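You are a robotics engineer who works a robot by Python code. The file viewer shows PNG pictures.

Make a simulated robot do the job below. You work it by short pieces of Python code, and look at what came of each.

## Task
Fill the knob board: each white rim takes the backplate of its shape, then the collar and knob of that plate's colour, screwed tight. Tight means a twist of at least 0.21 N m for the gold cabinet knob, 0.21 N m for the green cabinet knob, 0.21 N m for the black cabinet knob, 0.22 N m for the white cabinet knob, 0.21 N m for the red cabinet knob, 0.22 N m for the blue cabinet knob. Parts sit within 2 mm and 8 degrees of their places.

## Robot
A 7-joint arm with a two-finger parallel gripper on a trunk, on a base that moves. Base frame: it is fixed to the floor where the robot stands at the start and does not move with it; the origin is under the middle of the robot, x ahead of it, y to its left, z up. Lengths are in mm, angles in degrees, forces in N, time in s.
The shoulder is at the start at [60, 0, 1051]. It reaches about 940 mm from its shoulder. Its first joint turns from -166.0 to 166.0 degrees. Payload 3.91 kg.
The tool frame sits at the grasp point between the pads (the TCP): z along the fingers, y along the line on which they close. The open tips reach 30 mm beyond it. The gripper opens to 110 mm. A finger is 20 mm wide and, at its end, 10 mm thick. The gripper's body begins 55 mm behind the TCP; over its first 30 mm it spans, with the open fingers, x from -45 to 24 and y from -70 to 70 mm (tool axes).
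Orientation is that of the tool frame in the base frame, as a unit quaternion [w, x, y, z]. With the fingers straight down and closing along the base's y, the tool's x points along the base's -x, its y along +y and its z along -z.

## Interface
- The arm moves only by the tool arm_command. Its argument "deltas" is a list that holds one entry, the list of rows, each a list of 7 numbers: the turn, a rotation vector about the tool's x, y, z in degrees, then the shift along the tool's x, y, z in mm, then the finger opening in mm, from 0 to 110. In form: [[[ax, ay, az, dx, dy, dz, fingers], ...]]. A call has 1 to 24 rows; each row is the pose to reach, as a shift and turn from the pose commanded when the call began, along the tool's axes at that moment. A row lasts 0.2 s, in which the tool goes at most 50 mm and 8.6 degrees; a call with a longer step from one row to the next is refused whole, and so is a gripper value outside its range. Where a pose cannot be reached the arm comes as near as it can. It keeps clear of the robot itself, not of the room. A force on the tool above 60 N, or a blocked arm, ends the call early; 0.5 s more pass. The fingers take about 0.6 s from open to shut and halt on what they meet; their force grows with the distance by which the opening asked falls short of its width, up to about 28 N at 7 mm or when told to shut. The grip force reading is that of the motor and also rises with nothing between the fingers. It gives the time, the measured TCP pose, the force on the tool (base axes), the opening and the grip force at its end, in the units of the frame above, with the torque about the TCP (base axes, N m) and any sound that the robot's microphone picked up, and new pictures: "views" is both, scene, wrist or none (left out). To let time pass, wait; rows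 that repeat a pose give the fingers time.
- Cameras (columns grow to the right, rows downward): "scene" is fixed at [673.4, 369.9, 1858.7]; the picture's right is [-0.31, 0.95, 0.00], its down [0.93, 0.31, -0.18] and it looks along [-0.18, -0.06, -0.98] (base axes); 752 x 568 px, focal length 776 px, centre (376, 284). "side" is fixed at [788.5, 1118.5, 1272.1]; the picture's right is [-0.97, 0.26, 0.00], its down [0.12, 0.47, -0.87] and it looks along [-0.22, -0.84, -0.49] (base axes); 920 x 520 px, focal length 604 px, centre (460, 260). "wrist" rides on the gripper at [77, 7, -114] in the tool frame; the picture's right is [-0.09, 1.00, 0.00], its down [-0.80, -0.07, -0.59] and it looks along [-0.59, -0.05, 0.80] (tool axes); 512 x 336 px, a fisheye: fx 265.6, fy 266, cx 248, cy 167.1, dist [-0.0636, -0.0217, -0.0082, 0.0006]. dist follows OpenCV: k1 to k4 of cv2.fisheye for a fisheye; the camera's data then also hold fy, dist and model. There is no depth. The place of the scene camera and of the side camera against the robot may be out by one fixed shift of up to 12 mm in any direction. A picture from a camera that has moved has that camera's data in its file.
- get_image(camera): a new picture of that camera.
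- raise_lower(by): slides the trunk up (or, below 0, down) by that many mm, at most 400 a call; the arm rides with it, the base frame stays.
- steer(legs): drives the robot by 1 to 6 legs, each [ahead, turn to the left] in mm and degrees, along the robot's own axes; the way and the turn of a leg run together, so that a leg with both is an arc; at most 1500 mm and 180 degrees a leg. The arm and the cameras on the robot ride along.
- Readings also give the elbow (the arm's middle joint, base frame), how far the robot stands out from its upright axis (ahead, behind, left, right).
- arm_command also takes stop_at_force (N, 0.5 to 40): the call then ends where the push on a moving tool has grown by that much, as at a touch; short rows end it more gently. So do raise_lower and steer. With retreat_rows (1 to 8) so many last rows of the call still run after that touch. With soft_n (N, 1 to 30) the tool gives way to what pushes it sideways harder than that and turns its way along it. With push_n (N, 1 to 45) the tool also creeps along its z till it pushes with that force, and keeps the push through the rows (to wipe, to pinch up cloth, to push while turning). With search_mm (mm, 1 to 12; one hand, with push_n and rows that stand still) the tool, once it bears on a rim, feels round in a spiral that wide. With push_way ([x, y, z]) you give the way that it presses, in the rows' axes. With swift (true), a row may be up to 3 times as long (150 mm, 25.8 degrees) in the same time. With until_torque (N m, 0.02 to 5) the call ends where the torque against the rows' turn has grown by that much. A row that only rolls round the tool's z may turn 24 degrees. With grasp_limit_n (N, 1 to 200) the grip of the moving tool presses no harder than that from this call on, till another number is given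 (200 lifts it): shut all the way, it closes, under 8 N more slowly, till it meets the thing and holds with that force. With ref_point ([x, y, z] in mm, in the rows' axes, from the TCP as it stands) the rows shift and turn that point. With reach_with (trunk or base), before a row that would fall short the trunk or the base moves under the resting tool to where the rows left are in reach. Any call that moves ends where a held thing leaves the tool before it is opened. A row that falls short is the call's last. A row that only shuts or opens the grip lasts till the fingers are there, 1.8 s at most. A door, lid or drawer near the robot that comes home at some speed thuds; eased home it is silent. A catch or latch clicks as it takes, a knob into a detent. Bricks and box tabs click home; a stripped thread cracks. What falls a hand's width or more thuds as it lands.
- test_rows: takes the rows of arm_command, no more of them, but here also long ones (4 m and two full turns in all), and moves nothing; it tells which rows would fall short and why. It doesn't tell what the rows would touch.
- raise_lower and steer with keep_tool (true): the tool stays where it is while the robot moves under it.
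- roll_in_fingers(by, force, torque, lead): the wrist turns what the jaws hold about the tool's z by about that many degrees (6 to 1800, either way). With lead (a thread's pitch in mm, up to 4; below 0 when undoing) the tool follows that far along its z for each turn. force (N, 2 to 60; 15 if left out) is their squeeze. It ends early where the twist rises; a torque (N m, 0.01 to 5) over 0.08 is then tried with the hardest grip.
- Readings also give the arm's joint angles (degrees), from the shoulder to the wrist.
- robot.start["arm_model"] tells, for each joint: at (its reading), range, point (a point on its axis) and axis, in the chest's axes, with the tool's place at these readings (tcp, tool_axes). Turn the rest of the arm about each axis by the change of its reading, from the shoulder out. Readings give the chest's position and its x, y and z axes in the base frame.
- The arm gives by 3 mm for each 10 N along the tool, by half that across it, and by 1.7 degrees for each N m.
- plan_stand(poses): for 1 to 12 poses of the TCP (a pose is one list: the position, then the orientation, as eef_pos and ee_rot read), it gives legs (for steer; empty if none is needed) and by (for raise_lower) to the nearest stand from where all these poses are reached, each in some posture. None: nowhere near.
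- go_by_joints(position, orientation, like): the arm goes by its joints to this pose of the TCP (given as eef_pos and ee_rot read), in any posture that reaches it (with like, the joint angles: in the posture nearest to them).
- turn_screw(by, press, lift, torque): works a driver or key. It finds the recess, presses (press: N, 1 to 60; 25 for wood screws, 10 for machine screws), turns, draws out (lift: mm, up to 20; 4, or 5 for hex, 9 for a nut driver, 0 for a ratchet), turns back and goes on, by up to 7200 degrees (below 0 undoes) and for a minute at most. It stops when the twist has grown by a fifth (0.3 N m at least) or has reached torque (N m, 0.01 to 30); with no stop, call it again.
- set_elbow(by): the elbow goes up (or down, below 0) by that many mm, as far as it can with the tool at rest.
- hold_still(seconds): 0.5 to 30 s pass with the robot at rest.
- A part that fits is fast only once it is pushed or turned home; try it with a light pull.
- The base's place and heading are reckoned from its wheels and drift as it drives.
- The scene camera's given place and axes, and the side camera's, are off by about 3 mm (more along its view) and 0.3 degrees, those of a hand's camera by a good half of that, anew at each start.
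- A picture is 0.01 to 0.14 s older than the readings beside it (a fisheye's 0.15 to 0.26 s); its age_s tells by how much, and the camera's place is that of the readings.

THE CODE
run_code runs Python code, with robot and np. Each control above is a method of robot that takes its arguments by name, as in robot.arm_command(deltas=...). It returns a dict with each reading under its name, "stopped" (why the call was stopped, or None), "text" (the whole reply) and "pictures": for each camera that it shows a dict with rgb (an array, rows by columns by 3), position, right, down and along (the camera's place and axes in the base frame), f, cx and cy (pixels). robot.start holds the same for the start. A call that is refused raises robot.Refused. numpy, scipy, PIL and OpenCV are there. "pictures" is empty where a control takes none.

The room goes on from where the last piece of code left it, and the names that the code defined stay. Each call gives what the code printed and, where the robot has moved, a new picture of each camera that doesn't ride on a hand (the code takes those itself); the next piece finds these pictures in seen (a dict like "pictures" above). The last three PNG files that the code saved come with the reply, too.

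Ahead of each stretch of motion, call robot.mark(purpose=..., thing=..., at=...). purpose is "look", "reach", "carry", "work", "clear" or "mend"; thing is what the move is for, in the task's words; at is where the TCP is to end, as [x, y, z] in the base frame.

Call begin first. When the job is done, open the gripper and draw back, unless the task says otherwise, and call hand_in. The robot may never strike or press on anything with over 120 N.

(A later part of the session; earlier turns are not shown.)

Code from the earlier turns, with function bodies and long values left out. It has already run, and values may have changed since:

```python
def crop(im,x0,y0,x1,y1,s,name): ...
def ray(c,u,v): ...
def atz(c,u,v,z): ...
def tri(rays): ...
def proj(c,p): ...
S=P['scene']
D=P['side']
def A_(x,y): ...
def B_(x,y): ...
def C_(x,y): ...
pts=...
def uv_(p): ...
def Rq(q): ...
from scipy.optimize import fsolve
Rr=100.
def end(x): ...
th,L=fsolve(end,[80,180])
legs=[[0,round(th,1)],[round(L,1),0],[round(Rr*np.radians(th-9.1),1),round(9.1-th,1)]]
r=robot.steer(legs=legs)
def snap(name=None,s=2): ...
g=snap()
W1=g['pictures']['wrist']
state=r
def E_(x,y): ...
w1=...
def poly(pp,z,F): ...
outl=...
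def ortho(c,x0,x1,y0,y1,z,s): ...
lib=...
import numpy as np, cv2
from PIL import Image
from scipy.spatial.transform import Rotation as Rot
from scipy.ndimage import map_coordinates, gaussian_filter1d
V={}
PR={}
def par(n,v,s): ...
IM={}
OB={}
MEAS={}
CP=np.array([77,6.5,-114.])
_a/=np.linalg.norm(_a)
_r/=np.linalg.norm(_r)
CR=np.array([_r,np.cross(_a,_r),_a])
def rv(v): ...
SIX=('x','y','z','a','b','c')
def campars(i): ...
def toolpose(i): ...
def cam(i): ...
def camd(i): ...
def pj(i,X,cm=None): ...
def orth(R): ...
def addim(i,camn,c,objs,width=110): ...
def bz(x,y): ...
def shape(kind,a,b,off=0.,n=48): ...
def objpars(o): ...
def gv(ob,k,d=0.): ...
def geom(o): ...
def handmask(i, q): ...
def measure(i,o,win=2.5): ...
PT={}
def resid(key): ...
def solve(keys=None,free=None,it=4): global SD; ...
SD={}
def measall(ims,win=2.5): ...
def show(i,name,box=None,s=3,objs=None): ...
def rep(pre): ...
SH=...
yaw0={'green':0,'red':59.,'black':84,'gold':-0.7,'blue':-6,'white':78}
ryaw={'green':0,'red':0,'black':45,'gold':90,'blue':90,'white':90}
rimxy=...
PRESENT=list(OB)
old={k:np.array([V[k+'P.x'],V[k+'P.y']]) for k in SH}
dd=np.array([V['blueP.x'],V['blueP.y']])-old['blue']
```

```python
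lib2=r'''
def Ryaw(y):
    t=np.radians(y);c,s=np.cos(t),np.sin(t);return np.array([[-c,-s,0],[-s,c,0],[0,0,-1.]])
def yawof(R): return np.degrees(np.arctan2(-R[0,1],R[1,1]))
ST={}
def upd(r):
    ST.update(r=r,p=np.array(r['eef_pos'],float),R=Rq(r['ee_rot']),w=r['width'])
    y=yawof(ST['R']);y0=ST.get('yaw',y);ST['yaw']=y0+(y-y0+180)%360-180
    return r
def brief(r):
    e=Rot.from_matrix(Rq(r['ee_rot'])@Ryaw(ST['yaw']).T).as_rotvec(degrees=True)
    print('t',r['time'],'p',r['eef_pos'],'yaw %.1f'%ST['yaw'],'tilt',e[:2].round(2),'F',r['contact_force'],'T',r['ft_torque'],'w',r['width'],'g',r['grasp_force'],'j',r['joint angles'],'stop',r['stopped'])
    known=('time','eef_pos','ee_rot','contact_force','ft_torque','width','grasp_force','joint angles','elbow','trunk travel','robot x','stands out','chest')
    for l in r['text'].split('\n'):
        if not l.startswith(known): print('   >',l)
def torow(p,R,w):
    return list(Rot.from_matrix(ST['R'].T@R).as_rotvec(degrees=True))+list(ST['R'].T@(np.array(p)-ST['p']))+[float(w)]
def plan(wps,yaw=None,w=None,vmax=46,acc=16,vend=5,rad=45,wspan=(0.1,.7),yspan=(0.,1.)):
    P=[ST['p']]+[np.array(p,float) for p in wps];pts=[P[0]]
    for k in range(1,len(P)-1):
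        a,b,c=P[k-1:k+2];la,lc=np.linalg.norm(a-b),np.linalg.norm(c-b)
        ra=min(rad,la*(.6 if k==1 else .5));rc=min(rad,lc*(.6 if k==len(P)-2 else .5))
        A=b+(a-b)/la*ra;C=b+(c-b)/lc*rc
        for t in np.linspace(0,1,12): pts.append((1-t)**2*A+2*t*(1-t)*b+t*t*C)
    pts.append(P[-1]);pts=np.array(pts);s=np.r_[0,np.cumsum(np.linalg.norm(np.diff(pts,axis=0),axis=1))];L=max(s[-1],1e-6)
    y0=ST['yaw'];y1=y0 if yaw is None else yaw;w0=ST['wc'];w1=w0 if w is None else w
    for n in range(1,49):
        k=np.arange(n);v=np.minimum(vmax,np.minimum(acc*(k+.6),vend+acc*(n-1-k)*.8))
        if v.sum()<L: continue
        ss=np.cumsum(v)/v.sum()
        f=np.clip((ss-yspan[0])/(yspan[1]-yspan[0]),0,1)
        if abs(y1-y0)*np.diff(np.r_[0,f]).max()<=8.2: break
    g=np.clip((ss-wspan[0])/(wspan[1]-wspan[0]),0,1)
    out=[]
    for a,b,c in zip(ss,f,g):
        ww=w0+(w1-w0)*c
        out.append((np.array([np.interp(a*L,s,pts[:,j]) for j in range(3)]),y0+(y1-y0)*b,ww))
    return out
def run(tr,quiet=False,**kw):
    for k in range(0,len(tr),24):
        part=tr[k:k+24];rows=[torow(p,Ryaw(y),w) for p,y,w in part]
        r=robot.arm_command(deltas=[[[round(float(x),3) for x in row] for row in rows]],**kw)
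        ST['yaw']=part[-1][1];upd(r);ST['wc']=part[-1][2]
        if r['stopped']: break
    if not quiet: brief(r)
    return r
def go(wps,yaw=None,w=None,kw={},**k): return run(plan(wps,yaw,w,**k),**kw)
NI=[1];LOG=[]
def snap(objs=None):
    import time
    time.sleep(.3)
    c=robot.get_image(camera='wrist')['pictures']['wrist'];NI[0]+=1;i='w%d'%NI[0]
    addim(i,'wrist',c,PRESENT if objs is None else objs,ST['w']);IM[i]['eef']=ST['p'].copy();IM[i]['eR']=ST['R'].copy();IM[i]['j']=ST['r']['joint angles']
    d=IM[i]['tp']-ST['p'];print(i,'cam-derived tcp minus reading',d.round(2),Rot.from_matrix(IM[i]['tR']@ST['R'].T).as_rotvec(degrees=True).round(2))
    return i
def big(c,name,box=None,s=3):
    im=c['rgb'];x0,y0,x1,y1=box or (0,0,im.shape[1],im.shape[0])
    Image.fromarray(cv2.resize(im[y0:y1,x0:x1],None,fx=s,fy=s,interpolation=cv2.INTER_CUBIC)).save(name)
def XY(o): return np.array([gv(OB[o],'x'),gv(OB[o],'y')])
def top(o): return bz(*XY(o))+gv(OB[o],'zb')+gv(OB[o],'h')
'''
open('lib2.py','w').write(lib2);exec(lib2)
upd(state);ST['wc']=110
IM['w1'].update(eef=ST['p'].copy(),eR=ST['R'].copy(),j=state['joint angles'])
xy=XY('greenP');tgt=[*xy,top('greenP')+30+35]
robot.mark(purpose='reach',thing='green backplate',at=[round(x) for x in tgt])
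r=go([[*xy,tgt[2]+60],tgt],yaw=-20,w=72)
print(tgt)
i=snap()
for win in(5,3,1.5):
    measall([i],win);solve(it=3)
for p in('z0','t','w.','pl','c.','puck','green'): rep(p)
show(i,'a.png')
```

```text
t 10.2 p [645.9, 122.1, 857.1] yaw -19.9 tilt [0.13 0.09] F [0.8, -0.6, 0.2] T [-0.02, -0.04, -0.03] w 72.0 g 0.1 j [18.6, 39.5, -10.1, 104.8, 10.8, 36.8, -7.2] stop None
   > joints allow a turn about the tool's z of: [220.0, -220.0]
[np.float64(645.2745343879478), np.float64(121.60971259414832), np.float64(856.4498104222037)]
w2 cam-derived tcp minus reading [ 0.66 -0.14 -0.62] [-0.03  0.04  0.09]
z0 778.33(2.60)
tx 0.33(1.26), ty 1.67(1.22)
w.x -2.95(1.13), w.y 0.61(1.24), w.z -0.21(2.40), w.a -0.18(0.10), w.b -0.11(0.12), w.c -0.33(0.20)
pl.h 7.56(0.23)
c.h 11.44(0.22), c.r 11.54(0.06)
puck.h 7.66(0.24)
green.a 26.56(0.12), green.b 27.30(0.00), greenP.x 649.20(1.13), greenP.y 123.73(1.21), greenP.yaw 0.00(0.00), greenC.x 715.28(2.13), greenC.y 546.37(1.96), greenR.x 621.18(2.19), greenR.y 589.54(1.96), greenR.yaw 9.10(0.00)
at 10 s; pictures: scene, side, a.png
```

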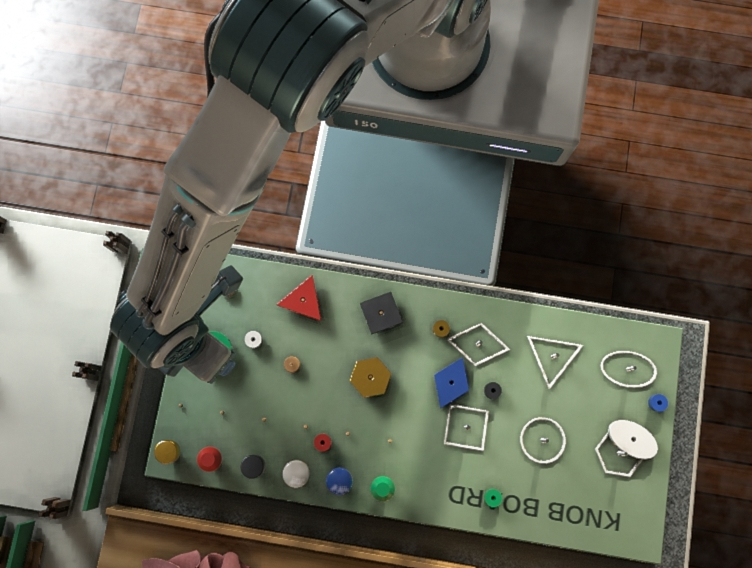

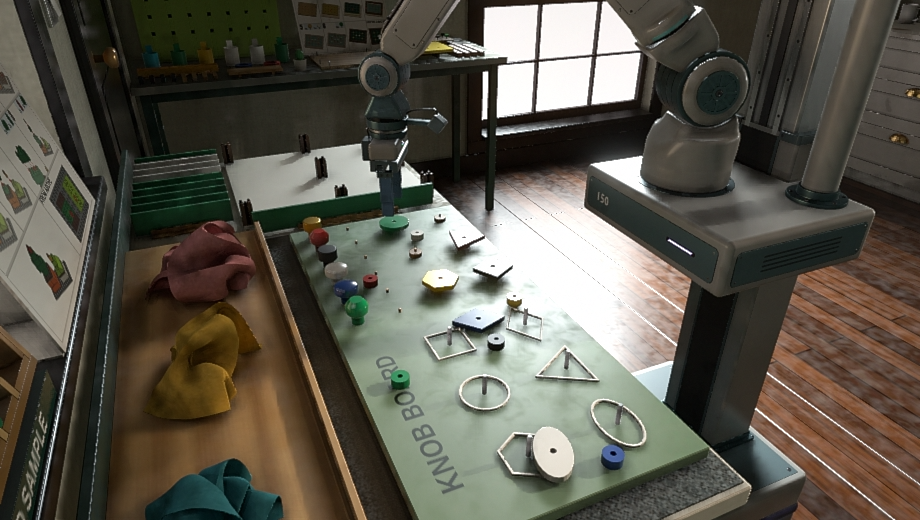

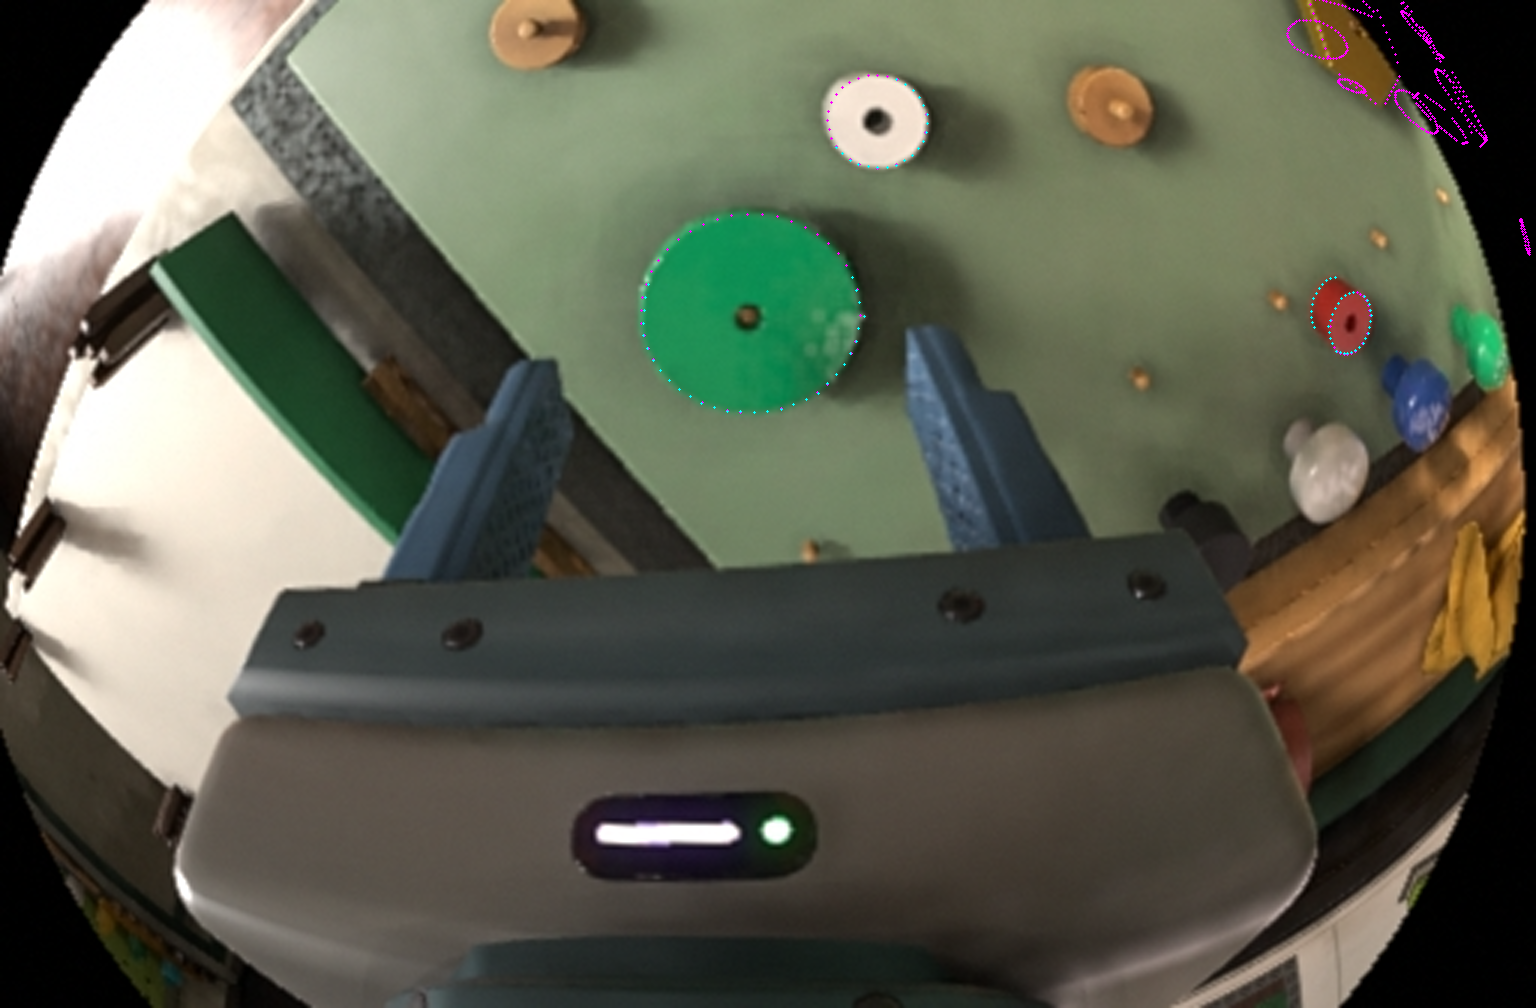

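```python
def fingers_view(i,name,s=12):
    tp,tR=toolpose(i);w=IM[i]['width']/2;out=[]
    for sg in(-1,1):
        c=pj(i,tp+tR@np.array([0,sg*(w+3),20]))[0].round().astype(int);x0,y0=c[0]-30,c[1]-32
        im=cv2.resize(IM[i]['c']['rgb'][y0:y0+70,x0:x0+60],None,fx=s,fy=s,interpolation=cv2.INTER_CUBIC)
        im=(255*(im/255.)**.7).astype(np.uint8)
        for x in(-10,10):
            for y in(w,w+10):
                for z in(30,20,10,0):
                    q=pj(i,tp+tR@np.array([x,sg*y,z]))[0];cv2.circle(im,(int((q[0]-x0+.5)*s),int((q[1]-y0+.5)*s)),3,(255,0,0),-1)
        out.append(im);print(i,sg,x0,y0)
    Image.fromarray(np.hstack(out)).save(name)
fingers_view('w1','a.png');fingers_view('w2','b.png')
big(seen['side'],'c.png',(360,160,440,245),12)
```

```text
w1 -1 122 109
w1 1 312 95
w2 -1 151 106
w2 1 282 96
at 10 s; pictures: a.png, b.png, c.png
```

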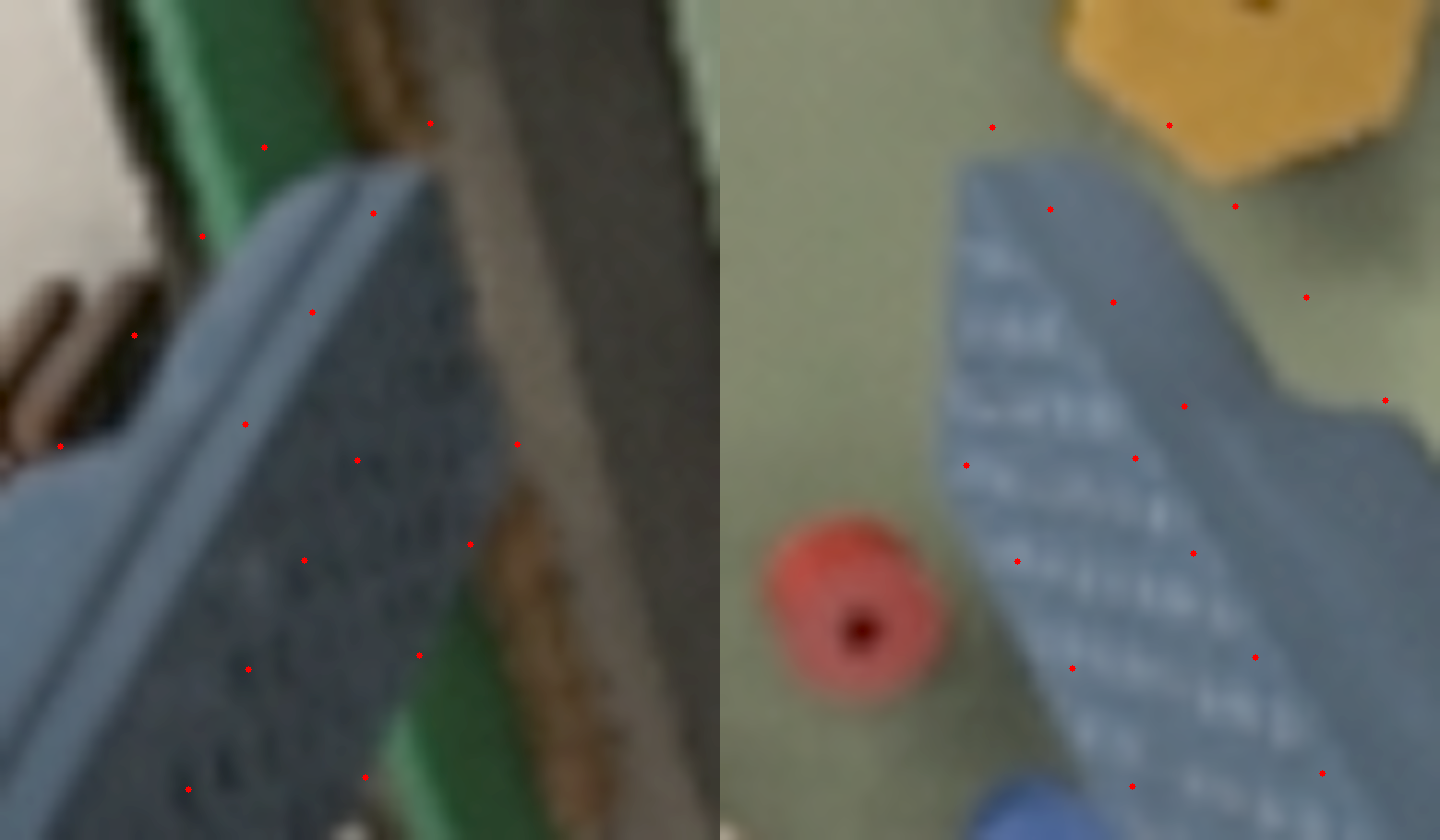

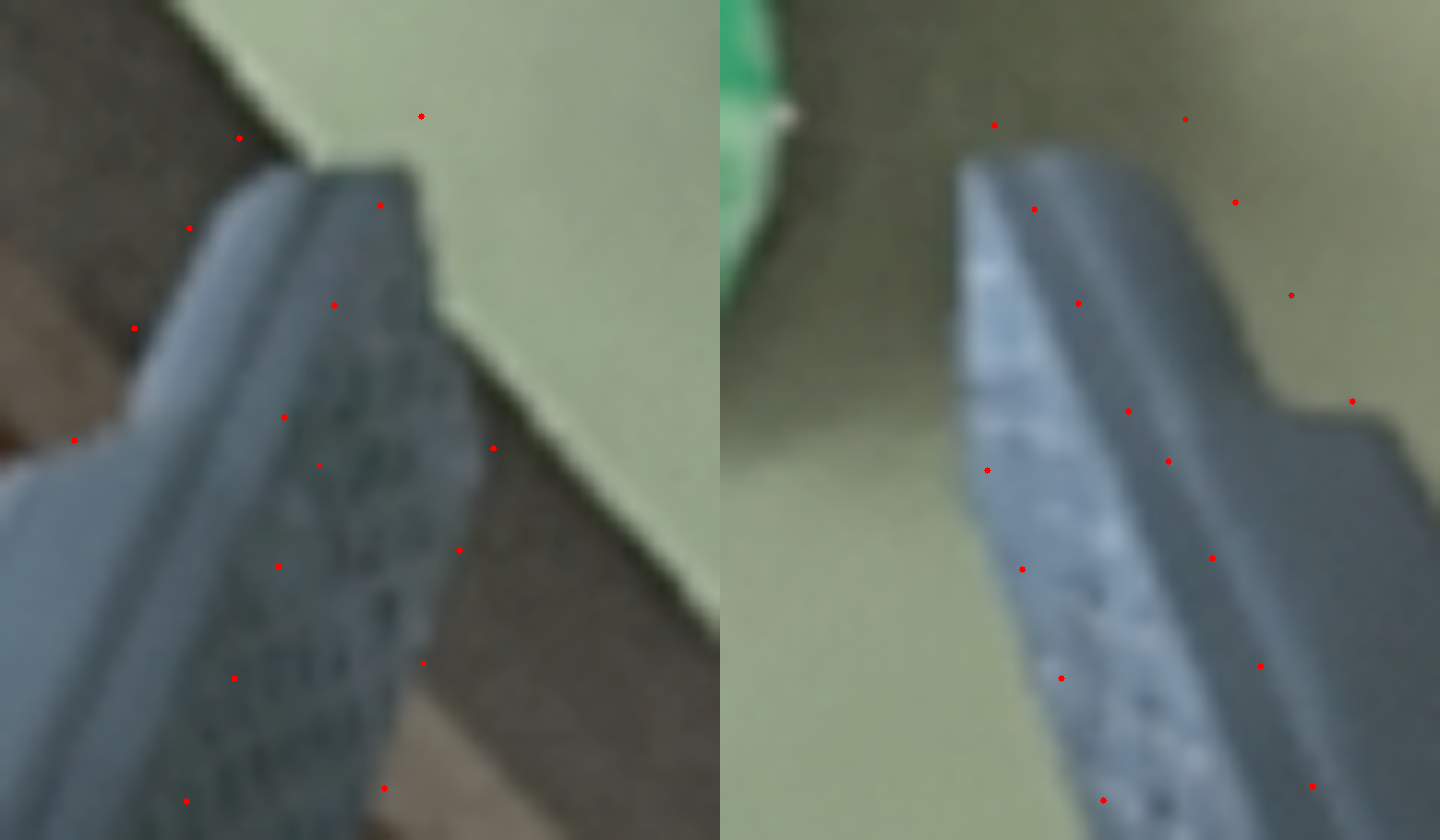

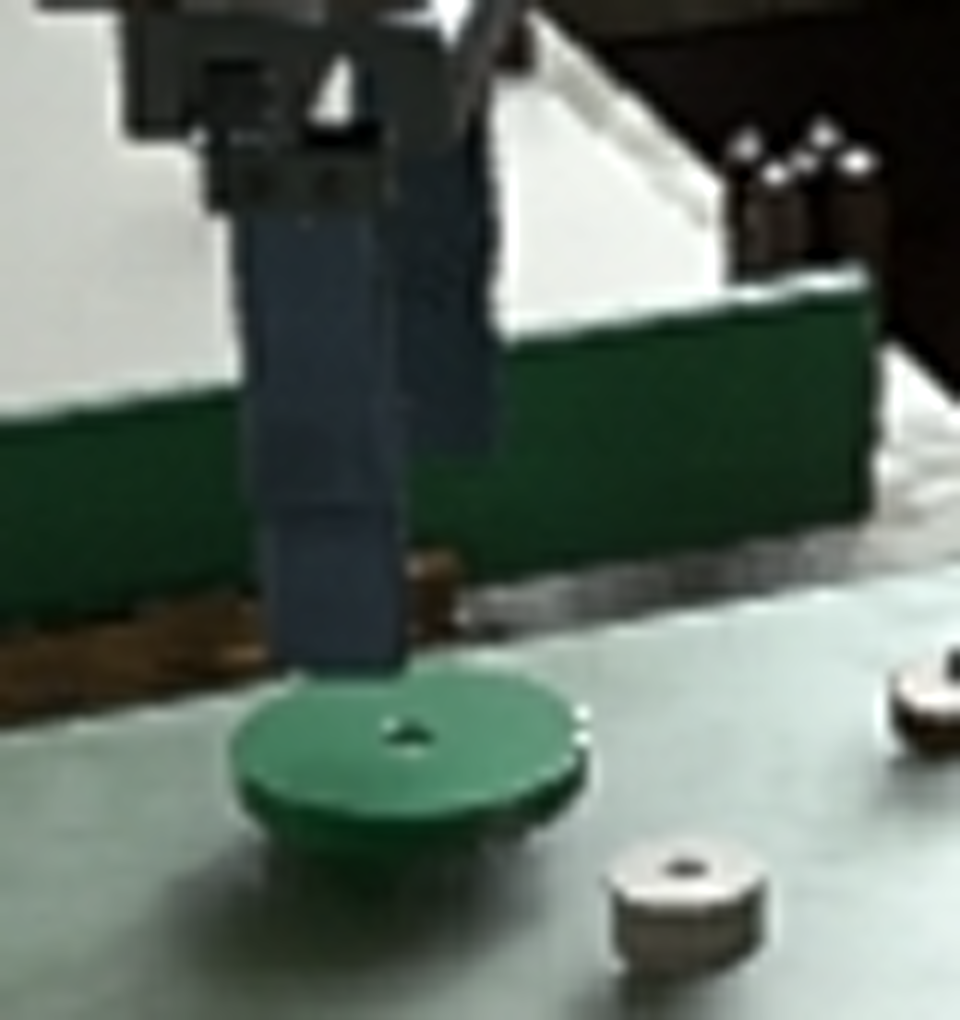

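```python
FP={}
par('f.hw',9.7,.4);par('f.off',0,.4)
_resid=resid;_objpars=objpars
def resid(key):
    if key in FP:
        i=key[0];sx,sy,uv=FP[key];tp,tR=toolpose(i)
        return (pj(i,tp+tR@np.array([sx*V['f.hw'],sy*(IM[i]['width']/2+V['f.off']),30]))[0]-uv)/(.35 if sx>0 else .7)
    return _resid(key)
def objpars(o): return ['f.hw','f.off'] if o.startswith('F') else _objpars(o)
def addF(i,sy,x0,y0,a,b,s=12):
    for sx,q in((1,a),(-1,b)):
        k=(i,'F%d%d'%(sx,sy));FP[k]=(sx,sy,np.array([x0+(q[0]+.5)/s-.5,y0+(q[1]+.5)/s-.5]));PT[k]=0
addF('w1',-1,122,109,(437,163),(517,460));addF('w1',1,312,95,(238,157),(220,490))
addF('w2',-1,151,106,(413,163),(487,468));addF('w2',1,282,96,(240,152),(238,490))
for o in OB:
    if OB[o]['type']=='prism': OB[o]['lone']=True
measall(['w1','w2'],1.5);solve(it=4)
for p in('z0','t','w.','f.','pl','c.','puck','green'): rep(p)
print({k:np.round(resid(k),1).tolist() for k in FP})
c=robot.get_image(camera='wrist')['pictures']['wrist'];print(c['position'],IM['w2']['c']['position'],c['along'],IM['w2']['c']['along'])
h=robot.hold_still(seconds=0.5);print(h['text'])
c=robot.get_image(camera='wrist')['pictures']['wrist'];print(c['position'],c['along'])
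tp,tR=toolpose('w2');Dc=camd('d0')
im=cv2.resize(seen['side']['rgb'][160:245,360:440],None,fx=12,fy=12,interpolation=cv2.INTER_CUBIC);im=(255*(im/255.)**.7).astype(np.uint8)
for x in(-10,10):
    for y in(-36,36,-46,46):
        q=pj('d0',tp+tR@np.array([x,y,30]))[0];cv2.circle(im,(int((q[0]-360+.5)*12),int((q[1]-160+.5)*12)),3,(255,0,0),-1)
Image.fromarray(im).save('a.png')
```

```text
z0 779.23(1.31)
tx 0.69(1.22), ty 2.77(1.13)
w.x -0.80(0.54), w.y 1.66(0.30), w.z -0.65(0.85), w.a -0.28(0.08), w.b -0.23(0.09), w.c -0.17(0.11)
f.hw 9.64(0.15), f.off -0.37(0.26)
pl.h 7.46(0.22)
c.h 11.41(0.21), c.r 11.52(0.06)
puck.h 7.69(0.24)
green.a 26.54(0.11), green.b 27.30(0.00), greenP.x 647.93(0.62), greenP.y 125.15(0.34), greenP.yaw 0.00(0.00), greenC.x 715.15(1.19), greenC.y 548.14(1.19), greenR.x 621.01(1.16), greenR.y 591.58(1.27), greenR.yaw 9.10(0.00)
{('w1', 'F1-1'): [-1.7, -0.5], ('w1', 'F-1-1'): [-0.3, 0.6], ('w1', 'F11'): [0.1, 0.4], ('w1', 'F-11'): [-0.5, -1.0], ('w2', 'F1-1'): [1.0, -2.2], ('w2', 'F-1-1'): [0.1, 0.2], ('w2', 'F11'): [0.5, 1.7], ('w2', 'F-11'): [-0.1, -0.2]}
[576.6 154.  970.7] [576.6 154.  970.7] [ 0.5366 -0.2491 -0.8063] [ 0.5366 -0.2491 -0.8063]
time: 10.7
eef_pos: [645.7, 122.2, 856.8]
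ee_rot: [0.0, 0.172, 0.985, 0.0]
contact_force: [0.0, -0.7, 0.1]
mean force: [-0.16, 0.01, 0.07]
ft_torque: [0.0, 0.01, 0.0]
width: 72.0
grasp_force: 0.0
joint angles: [18.7, 39.5, -10.0, 104.8, 10.8, 36.7, -7.3]
elbow: [432.1, 225.3, 1319.8]
trunk travel left (down, up): [-496.0, 114.0]
robot x, y, heading: [108.9, 271.5, 8.0]
stands out: [573.0, 259.0, 258.0, 285.0]
chest position: [107.5, 271.7, 1050.6]
chest axes: [[0.9902, 0.1393, -0.0001], [-0.1393, 0.9902, 0.0], [0.0001, 0.0, 1.0]]
[576.3 154.1 970.4] [ 0.537  -0.2485 -0.8062]
at 11 s; pictures: scene, side, a.png
```

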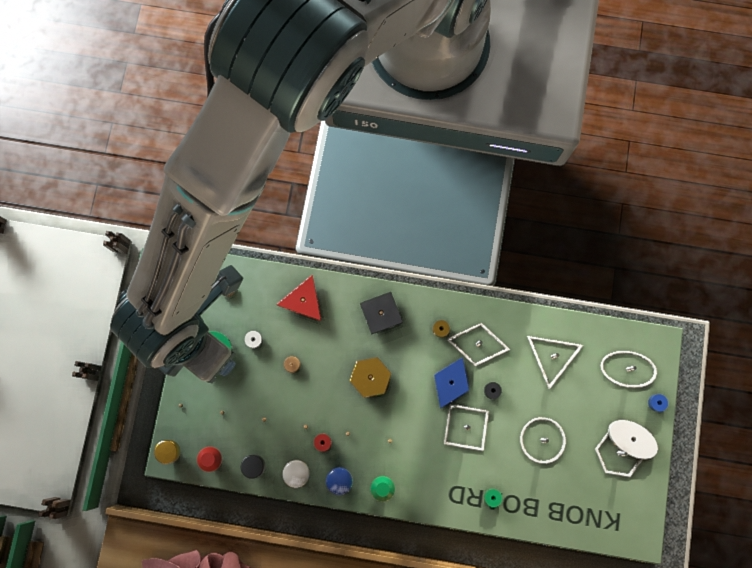

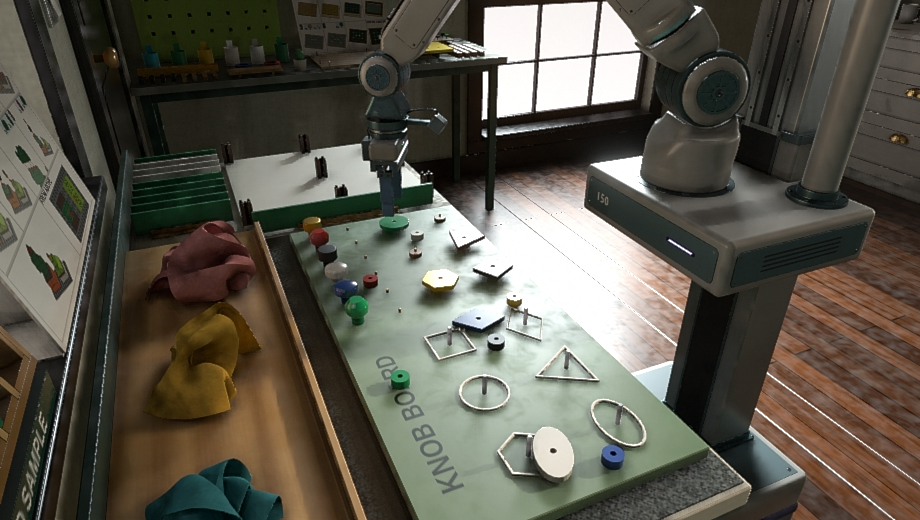

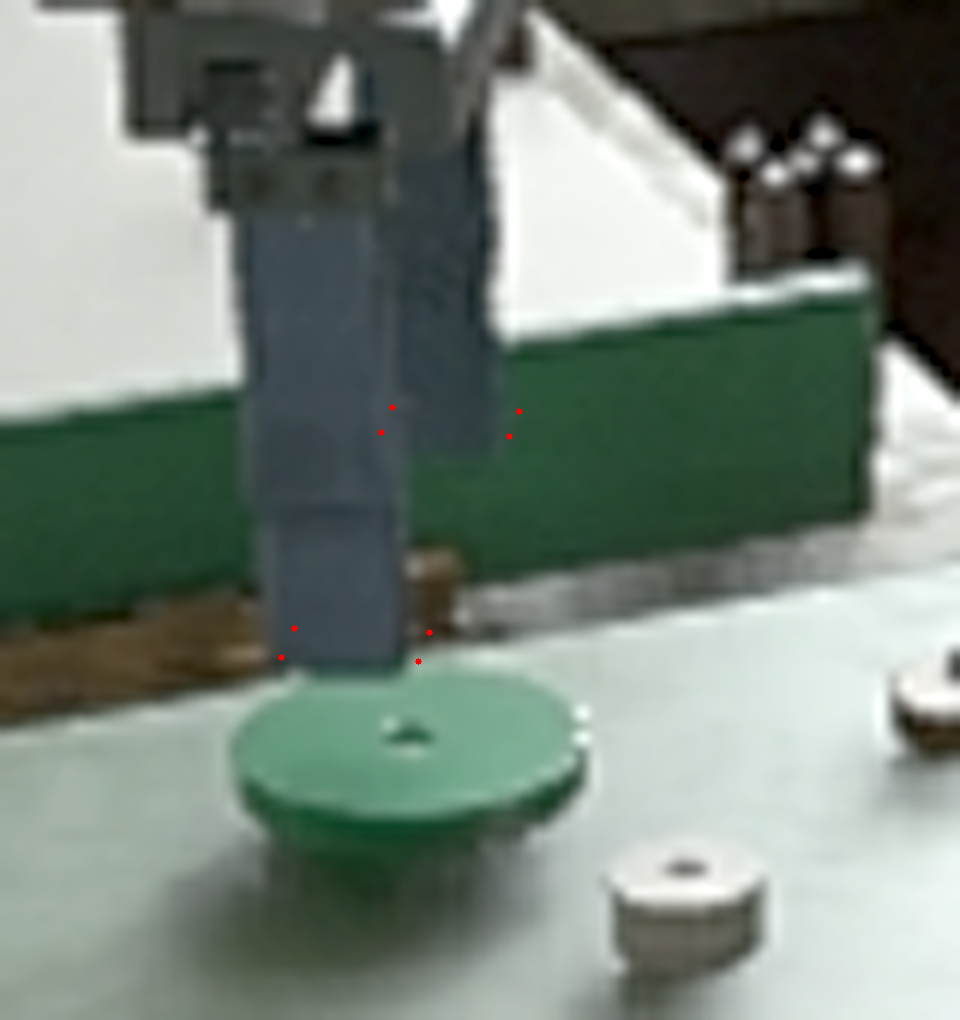

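```python
def setoff(i):
    ST['off']=toolpose(i)[0]-IM[i]['eef'];return ST['off']
setoff('w2');upd(h)
xy=XY('greenP');tgt=np.array([*xy,top('greenP')+30-4.7])-ST['off']
robot.mark(purpose='reach',thing='green backplate',at=[round(x) for x in tgt])
tr=plan([[tgt[0],tgt[1],tgt[2]+18],tgt],yaw=-20,w=66,vmax=16,vend=3,acc=8)
tr+=[(tgt,-20,0)]
print(tgt,len(tr))
r=run(tr)
i=snap()
big(IM[i]['c'],'a.png',(160,60,340,200),7)
```

```text
[647.35992328 125.6201458  819.57790903] 6
t 12.8 p [648.9, 125.2, 820.0] yaw -20.3 tilt [0.04 0.23] F [-0.2, -0.9, 0.2] T [-0.02, 0.03, -0.03] w 52.9 g 28.1 j [18.9, 43.8, -9.2, 104.4, 11.7, 32.9, -7.1] stop None
   > joints allow a turn about the tool's z of: [220.0, -220.0]
w3 cam-derived tcp minus reading [-0.95  1.09 -0.8 ] [ 0.03 -0.18 -0.06]
at 13 s; pictures: scene, side, a.png
```

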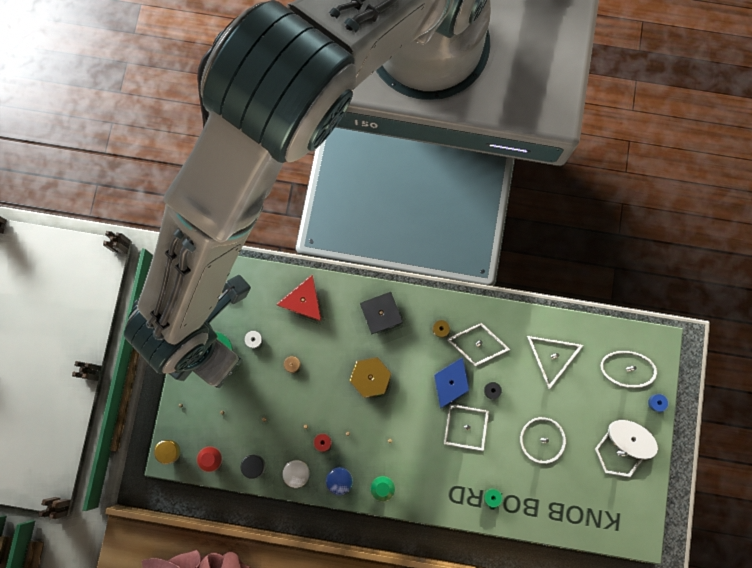

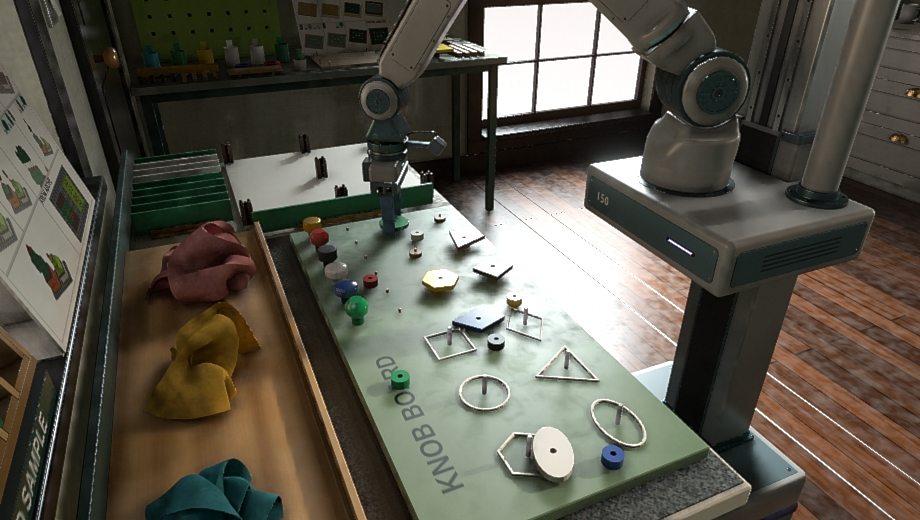

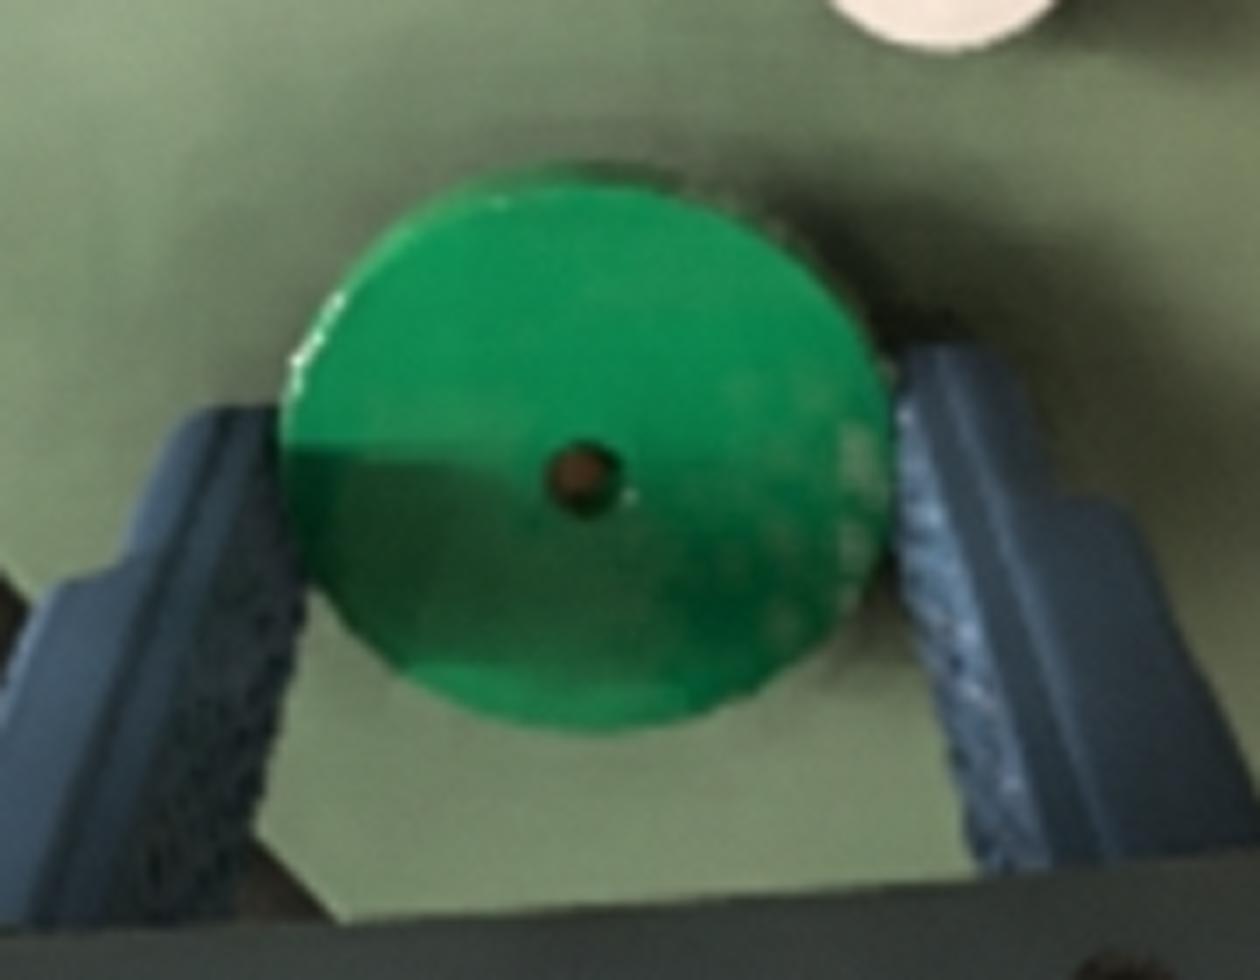

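```python
lib3=r'''
def campose():
    import time
    time.sleep(.3)
    c=robot.get_image(camera='wrist')['pictures']['wrist']
    R=orth(np.array([c['right'],c['down'],c['along']],float));tR=R.T@CR
    ST['c']=c;ST['eef']=np.array(ST['r']['eef_pos']);ST['R']=tR;ST['p']=np.array(c['position'],float)-tR@CP
    y=yawof(tR);ST['yaw']+=(y-ST['yaw']+180)%360-180
def brief(r):
    e=Rot.from_matrix(ST['R']@Ryaw(ST['yaw']).T).as_rotvec(degrees=True)
    print('t',r['time'],'P',ST['p'].round(2),'eef',r['eef_pos'],'yaw %.2f'%ST['yaw'],'tilt',e[:2].round(2),'F',r['contact_force'],'T',r['ft_torque'],'w',r['width'],'g',r['grasp_force'],'j',r['joint angles'],'stop',r['stopped'])
    known=('time','eef_pos','ee_rot','contact_force','ft_torque','width','grasp_force','joint angles','elbow','trunk travel','robot x','stands out','chest','joints allow a turn about the tool\'s z of: [220.0, -220.0]')
    for l in r['text'].split('\n'):
        if not l.startswith(known): print('   >',l)
def run(tr,quiet=False,**kw):
    for k in range(0,len(tr),24):
        part=tr[k:k+24];rows=[torow(p,Ryaw(y),w) for p,y,w in part]
        r=robot.arm_command(deltas=[[[round(float(x),3) for x in row] for row in rows]],**kw)
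        ST['yaw']=part[-1][1];upd(r);ST['wc']=part[-1][2]
        if r['stopped']: break
        ST['p']=np.array(part[-1][0]);ST['R']=Ryaw(part[-1][1]);ST['yaw']=part[-1][1]
    campose()
    if not quiet: brief(r)
    return r
def snap(objs=None):
    NI[0]+=1;i='w%d'%NI[0]
    addim(i,'wrist',ST['c'],PRESENT if objs is None else objs,ST['w']);IM[i]['eef']=ST['eef'].copy();IM[i]['j']=ST['r']['joint angles']
    return i
def heldobj(i,src,inh,sz=3,stilt=1.5):
    # a copy of src, held: inh = (tool xyz of its top centre, yaw relative to the hand)
    n=src+'@'+i;tp,tR=toolpose(i);p=tp+tR@inh[0];ob=dict(OB[src]);h=gv(ob,'h')
    par(n+'.x',p[0],3);par(n+'.y',p[1],3);par(n+'.zb',p[2]-h-bz(p[0],p[1]),sz);par(n+'.yaw',yawof(tR)+inh[1],0 if ob['kind']=='circ' else 4)
    par(n+'.rx',0,stilt);par(n+'.ry',0,stilt)
    ob.update({k:n+'.'+k for k in('x','y','zb','yaw','rx','ry')});ob['held']=True;OB[n]=ob
    IM[i]['objs']=[o for o in IM[i]['objs'] if o!=src]+[n];return n
def inhand(i,o):
    tp,tR=toolpose(i);return tR.T@(np.array([*XY(o),top(o)])-tp), (gv(OB[o],'yaw')-yawof(tR))
def fit(ims,wins=(3,1.5),glob=True,it=2):
    for win in wins:
        measall(ims,win);solve(it=it)
'''
open('lib3.py','w').write(lib3);exec(lib3)
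campose()
fit(['w3'])
for p in('z0','t','w.','w1','w2','w3','f.','pl','c.','puck','green'): rep(p)
print(inhand('w3','greenP'))
show('w3','a.png',(160,20,340,200),6)
fingers_view('w3','b.png')
im=cv2.resize(seen['side']['rgb'][180:260,360:440],None,fx=12,fy=12,interpolation=cv2.INTER_CUBIC);im=(255*(im/255.)**.7).astype(np.uint8)
tp,tR=toolpose('w3')
for x in(-10,10):
    for y in(-26.5,26.5,-36.5,36.5):
        q=pj('d0',tp+tR@np.array([x,y,30]))[0];cv2.circle(im,(int((q[0]-360+.5)*12),int((q[1]-180+.5)*12)),3,(255,0,0),-1)
for q in pj('d0',geom('greenP')[0]): cv2.circle(im,(int((q[0]-360+.5)*12),int((q[1]-180+.5)*12)),2,(255,0,255),-1)
Image.fromarray(im).save('c.png')
```

```text
z0 778.60(1.18)
tx 0.25(1.20), ty 3.30(1.11)
w.x -1.36(0.52), w.y 1.44(0.28), w.z -0.44(0.85), w.a -0.34(0.08), w.b -0.09(0.08), w.c -0.21(0.11)
w1.x 0.01(0.23), w1.y 0.43(0.22), w1.z 0.01(0.24), w1.a 0.02(0.04), w1.b -0.01(0.04), w1.c 0.04(0.04)
w2.x -0.50(0.19), w2.y 0.01(0.18), w2.z -0.20(0.21), w2.a -0.01(0.04), w2.b 0.01(0.04), w2.c 0.00(0.04)
w3.x 0.47(0.20), w3.y -0.45(0.19), w3.z 0.18(0.22), w3.a -0.01(0.04), w3.b -0.01(0.04), w3.c -0.02(0.04)
f.hw 9.60(0.15), f.off -0.47(0.26)
pl.h 7.47(0.22)
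c.h 11.45(0.20), c.r 11.53(0.05)
puck.h 7.68(0.24)
green.a 26.53(0.10), green.b 27.30(0.00), greenP.x 647.73(0.55), greenP.y 125.51(0.30), greenP.yaw 0.00(0.00), greenC.x 714.56(1.13), greenC.y 548.90(1.01), greenR.x 620.32(1.13), greenR.y 592.31(1.07), greenR.yaw 9.10(0.00)
(array([ 0.49935096, -0.57712247, 26.52338887]), np.float64(20.36085106661471))
w3 -1 165 107
w3 1 264 99
at 13 s; pictures: a.png, b.png, c.png
```

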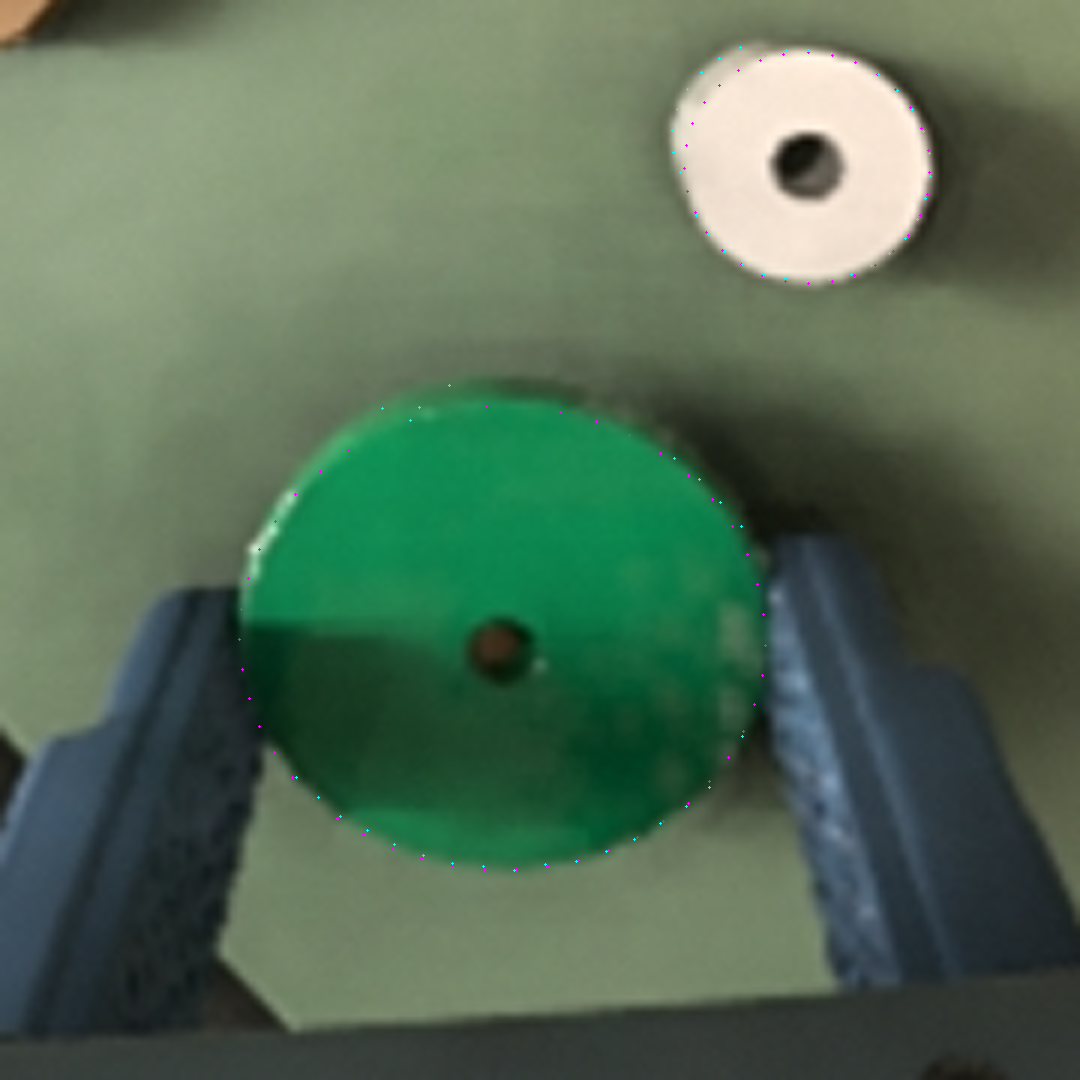

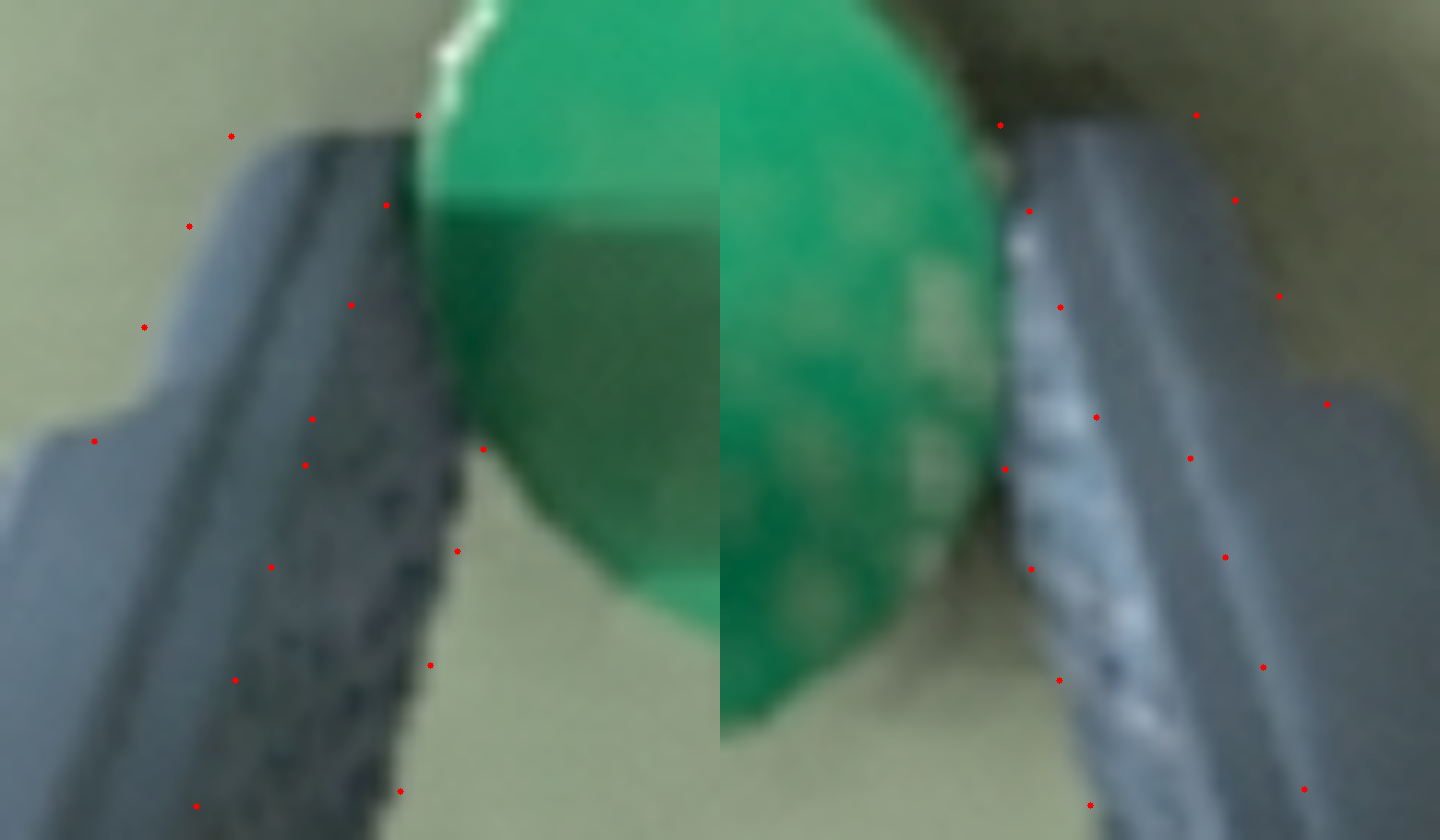

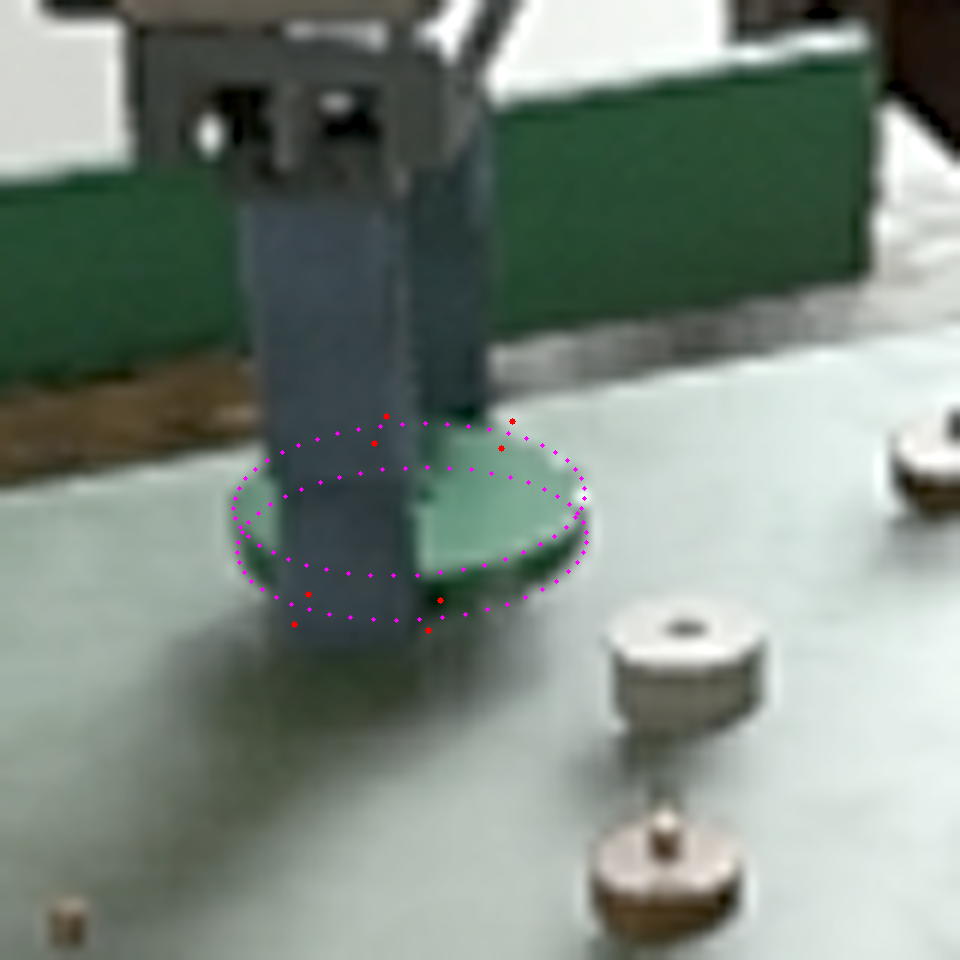

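```python
GP={}
_resid2=resid;_objpars2=objpars
def resid(key):
    if key in GP:
        wi,x,sy,dy,uv,sg=GP[key];tp,tR=toolpose(wi)
        return (pj(key[0],tp+tR@np.array([x,sy*(IM[wi]['width']/2+V['f.off']+dy),30]))[0]-uv)/sg
    return _resid2(key)
def objpars(o): return ['f.off'] if o.startswith('G') else _objpars2(o)
def addG(wi,x,sy,dy,x0,y0,q,s=12,sg=.4,cami='d0'):
    k=(cami,'G%s_%d_%d'%(wi,x,sy));GP[k]=(wi,x,sy,dy,np.array([x0+(q[0]+.5)/s-.5,y0+(q[1]+.5)/s-.5]),sg);PT[k]=0
addG('w2',9.6,-1,0,360,160,(497,457));addG('w2',0,1,7.5,360,160,(337,675));addG('w3',0,1,7.5,360,180,(345,652))
PR['f.off']=(0,1.2);PR['w.z']=(0,3.5);PR['w.x']=(0,3)
solve(it=5)
for p in('z0','t','w.','w1','w2','w3','f.','pl','c.','puck','green','side','scene'): rep(p)
print(inhand('w3','greenP'))
print({k:np.round(resid(k),1).tolist() for k in PT})
fingers_view('w2','b.png')
```

```text
z0 782.97(0.58)
tx -0.08(1.20), ty 3.89(1.09)
w.x 0.12(0.42), w.y 1.20(0.28), w.z -3.34(0.58), w.a -0.42(0.07), w.b -0.08(0.08), w.c -0.30(0.11)
w1.x 0.06(0.23), w1.y 0.54(0.22), w1.z -0.08(0.24), w1.a 0.01(0.04), w1.b -0.01(0.04), w1.c 0.04(0.04)
w2.x -0.62(0.18), w2.y -0.07(0.18), w2.z -0.15(0.21), w2.a -0.00(0.04), w2.b 0.02(0.04), w2.c 0.01(0.04)
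w3.x 0.43(0.19), w3.y -0.52(0.19), w3.z 0.34(0.21), w3.a 0.00(0.04), w3.b -0.01(0.04), w3.c -0.02(0.04)
f.hw 9.77(0.14), f.off 0.37(0.21)
pl.h 7.46(0.22)
c.h 11.42(0.20), c.r 11.46(0.05)
puck.h 7.69(0.23)
green.a 26.41(0.09), green.b 27.30(0.00), greenP.x 645.66(0.28), greenP.y 126.25(0.25), greenP.yaw 0.00(0.00), greenC.x 711.78(0.93), greenC.y 548.06(1.01), greenR.x 617.78(0.97), greenR.y 591.26(1.06), greenR.yaw 9.10(0.00)
side.x 3.36(2.27), side.y -5.48(2.37), side.z 2.87(1.84), side.a 0.37(0.08), side.b 0.08(0.10), side.c -0.51(0.12)
scene.x 1.83(4.77), scene.y -2.20(2.89), scene.z 0.00(2.36), scene.a 0.27(0.15), scene.b -0.06(0.25), scene.c -0.10(0.12)
(array([ 2.6832533 , -0.51218372, 22.49627597]), np.float64(20.356332321414264))
{('w1', 'F1-1'): [-0.9, -0.9], ('w1', 'F-1-1'): [-0.0, 0.4], ('w1', 'F11'): [-0.6, 0.7], ('w1', 'F-11'): [-0.9, -1.0], ('w2', 'F1-1'): [0.7, -2.4], ('w2', 'F-1-1'): [-0.2, 0.0], ('w2', 'F11'): [1.3, 1.9], ('w2', 'F-11'): [0.3, -0.3], ('d0', 'Gw2_9_-1'): [-0.2, -0.3], ('d0', 'Gw2_0_1'): [0.5, -0.0], ('d0', 'Gw3_0_1'): [1.1, -1.4]}
w2 -1 151 108
w2 1 279 98
at 13 s; pictures: b.png
```

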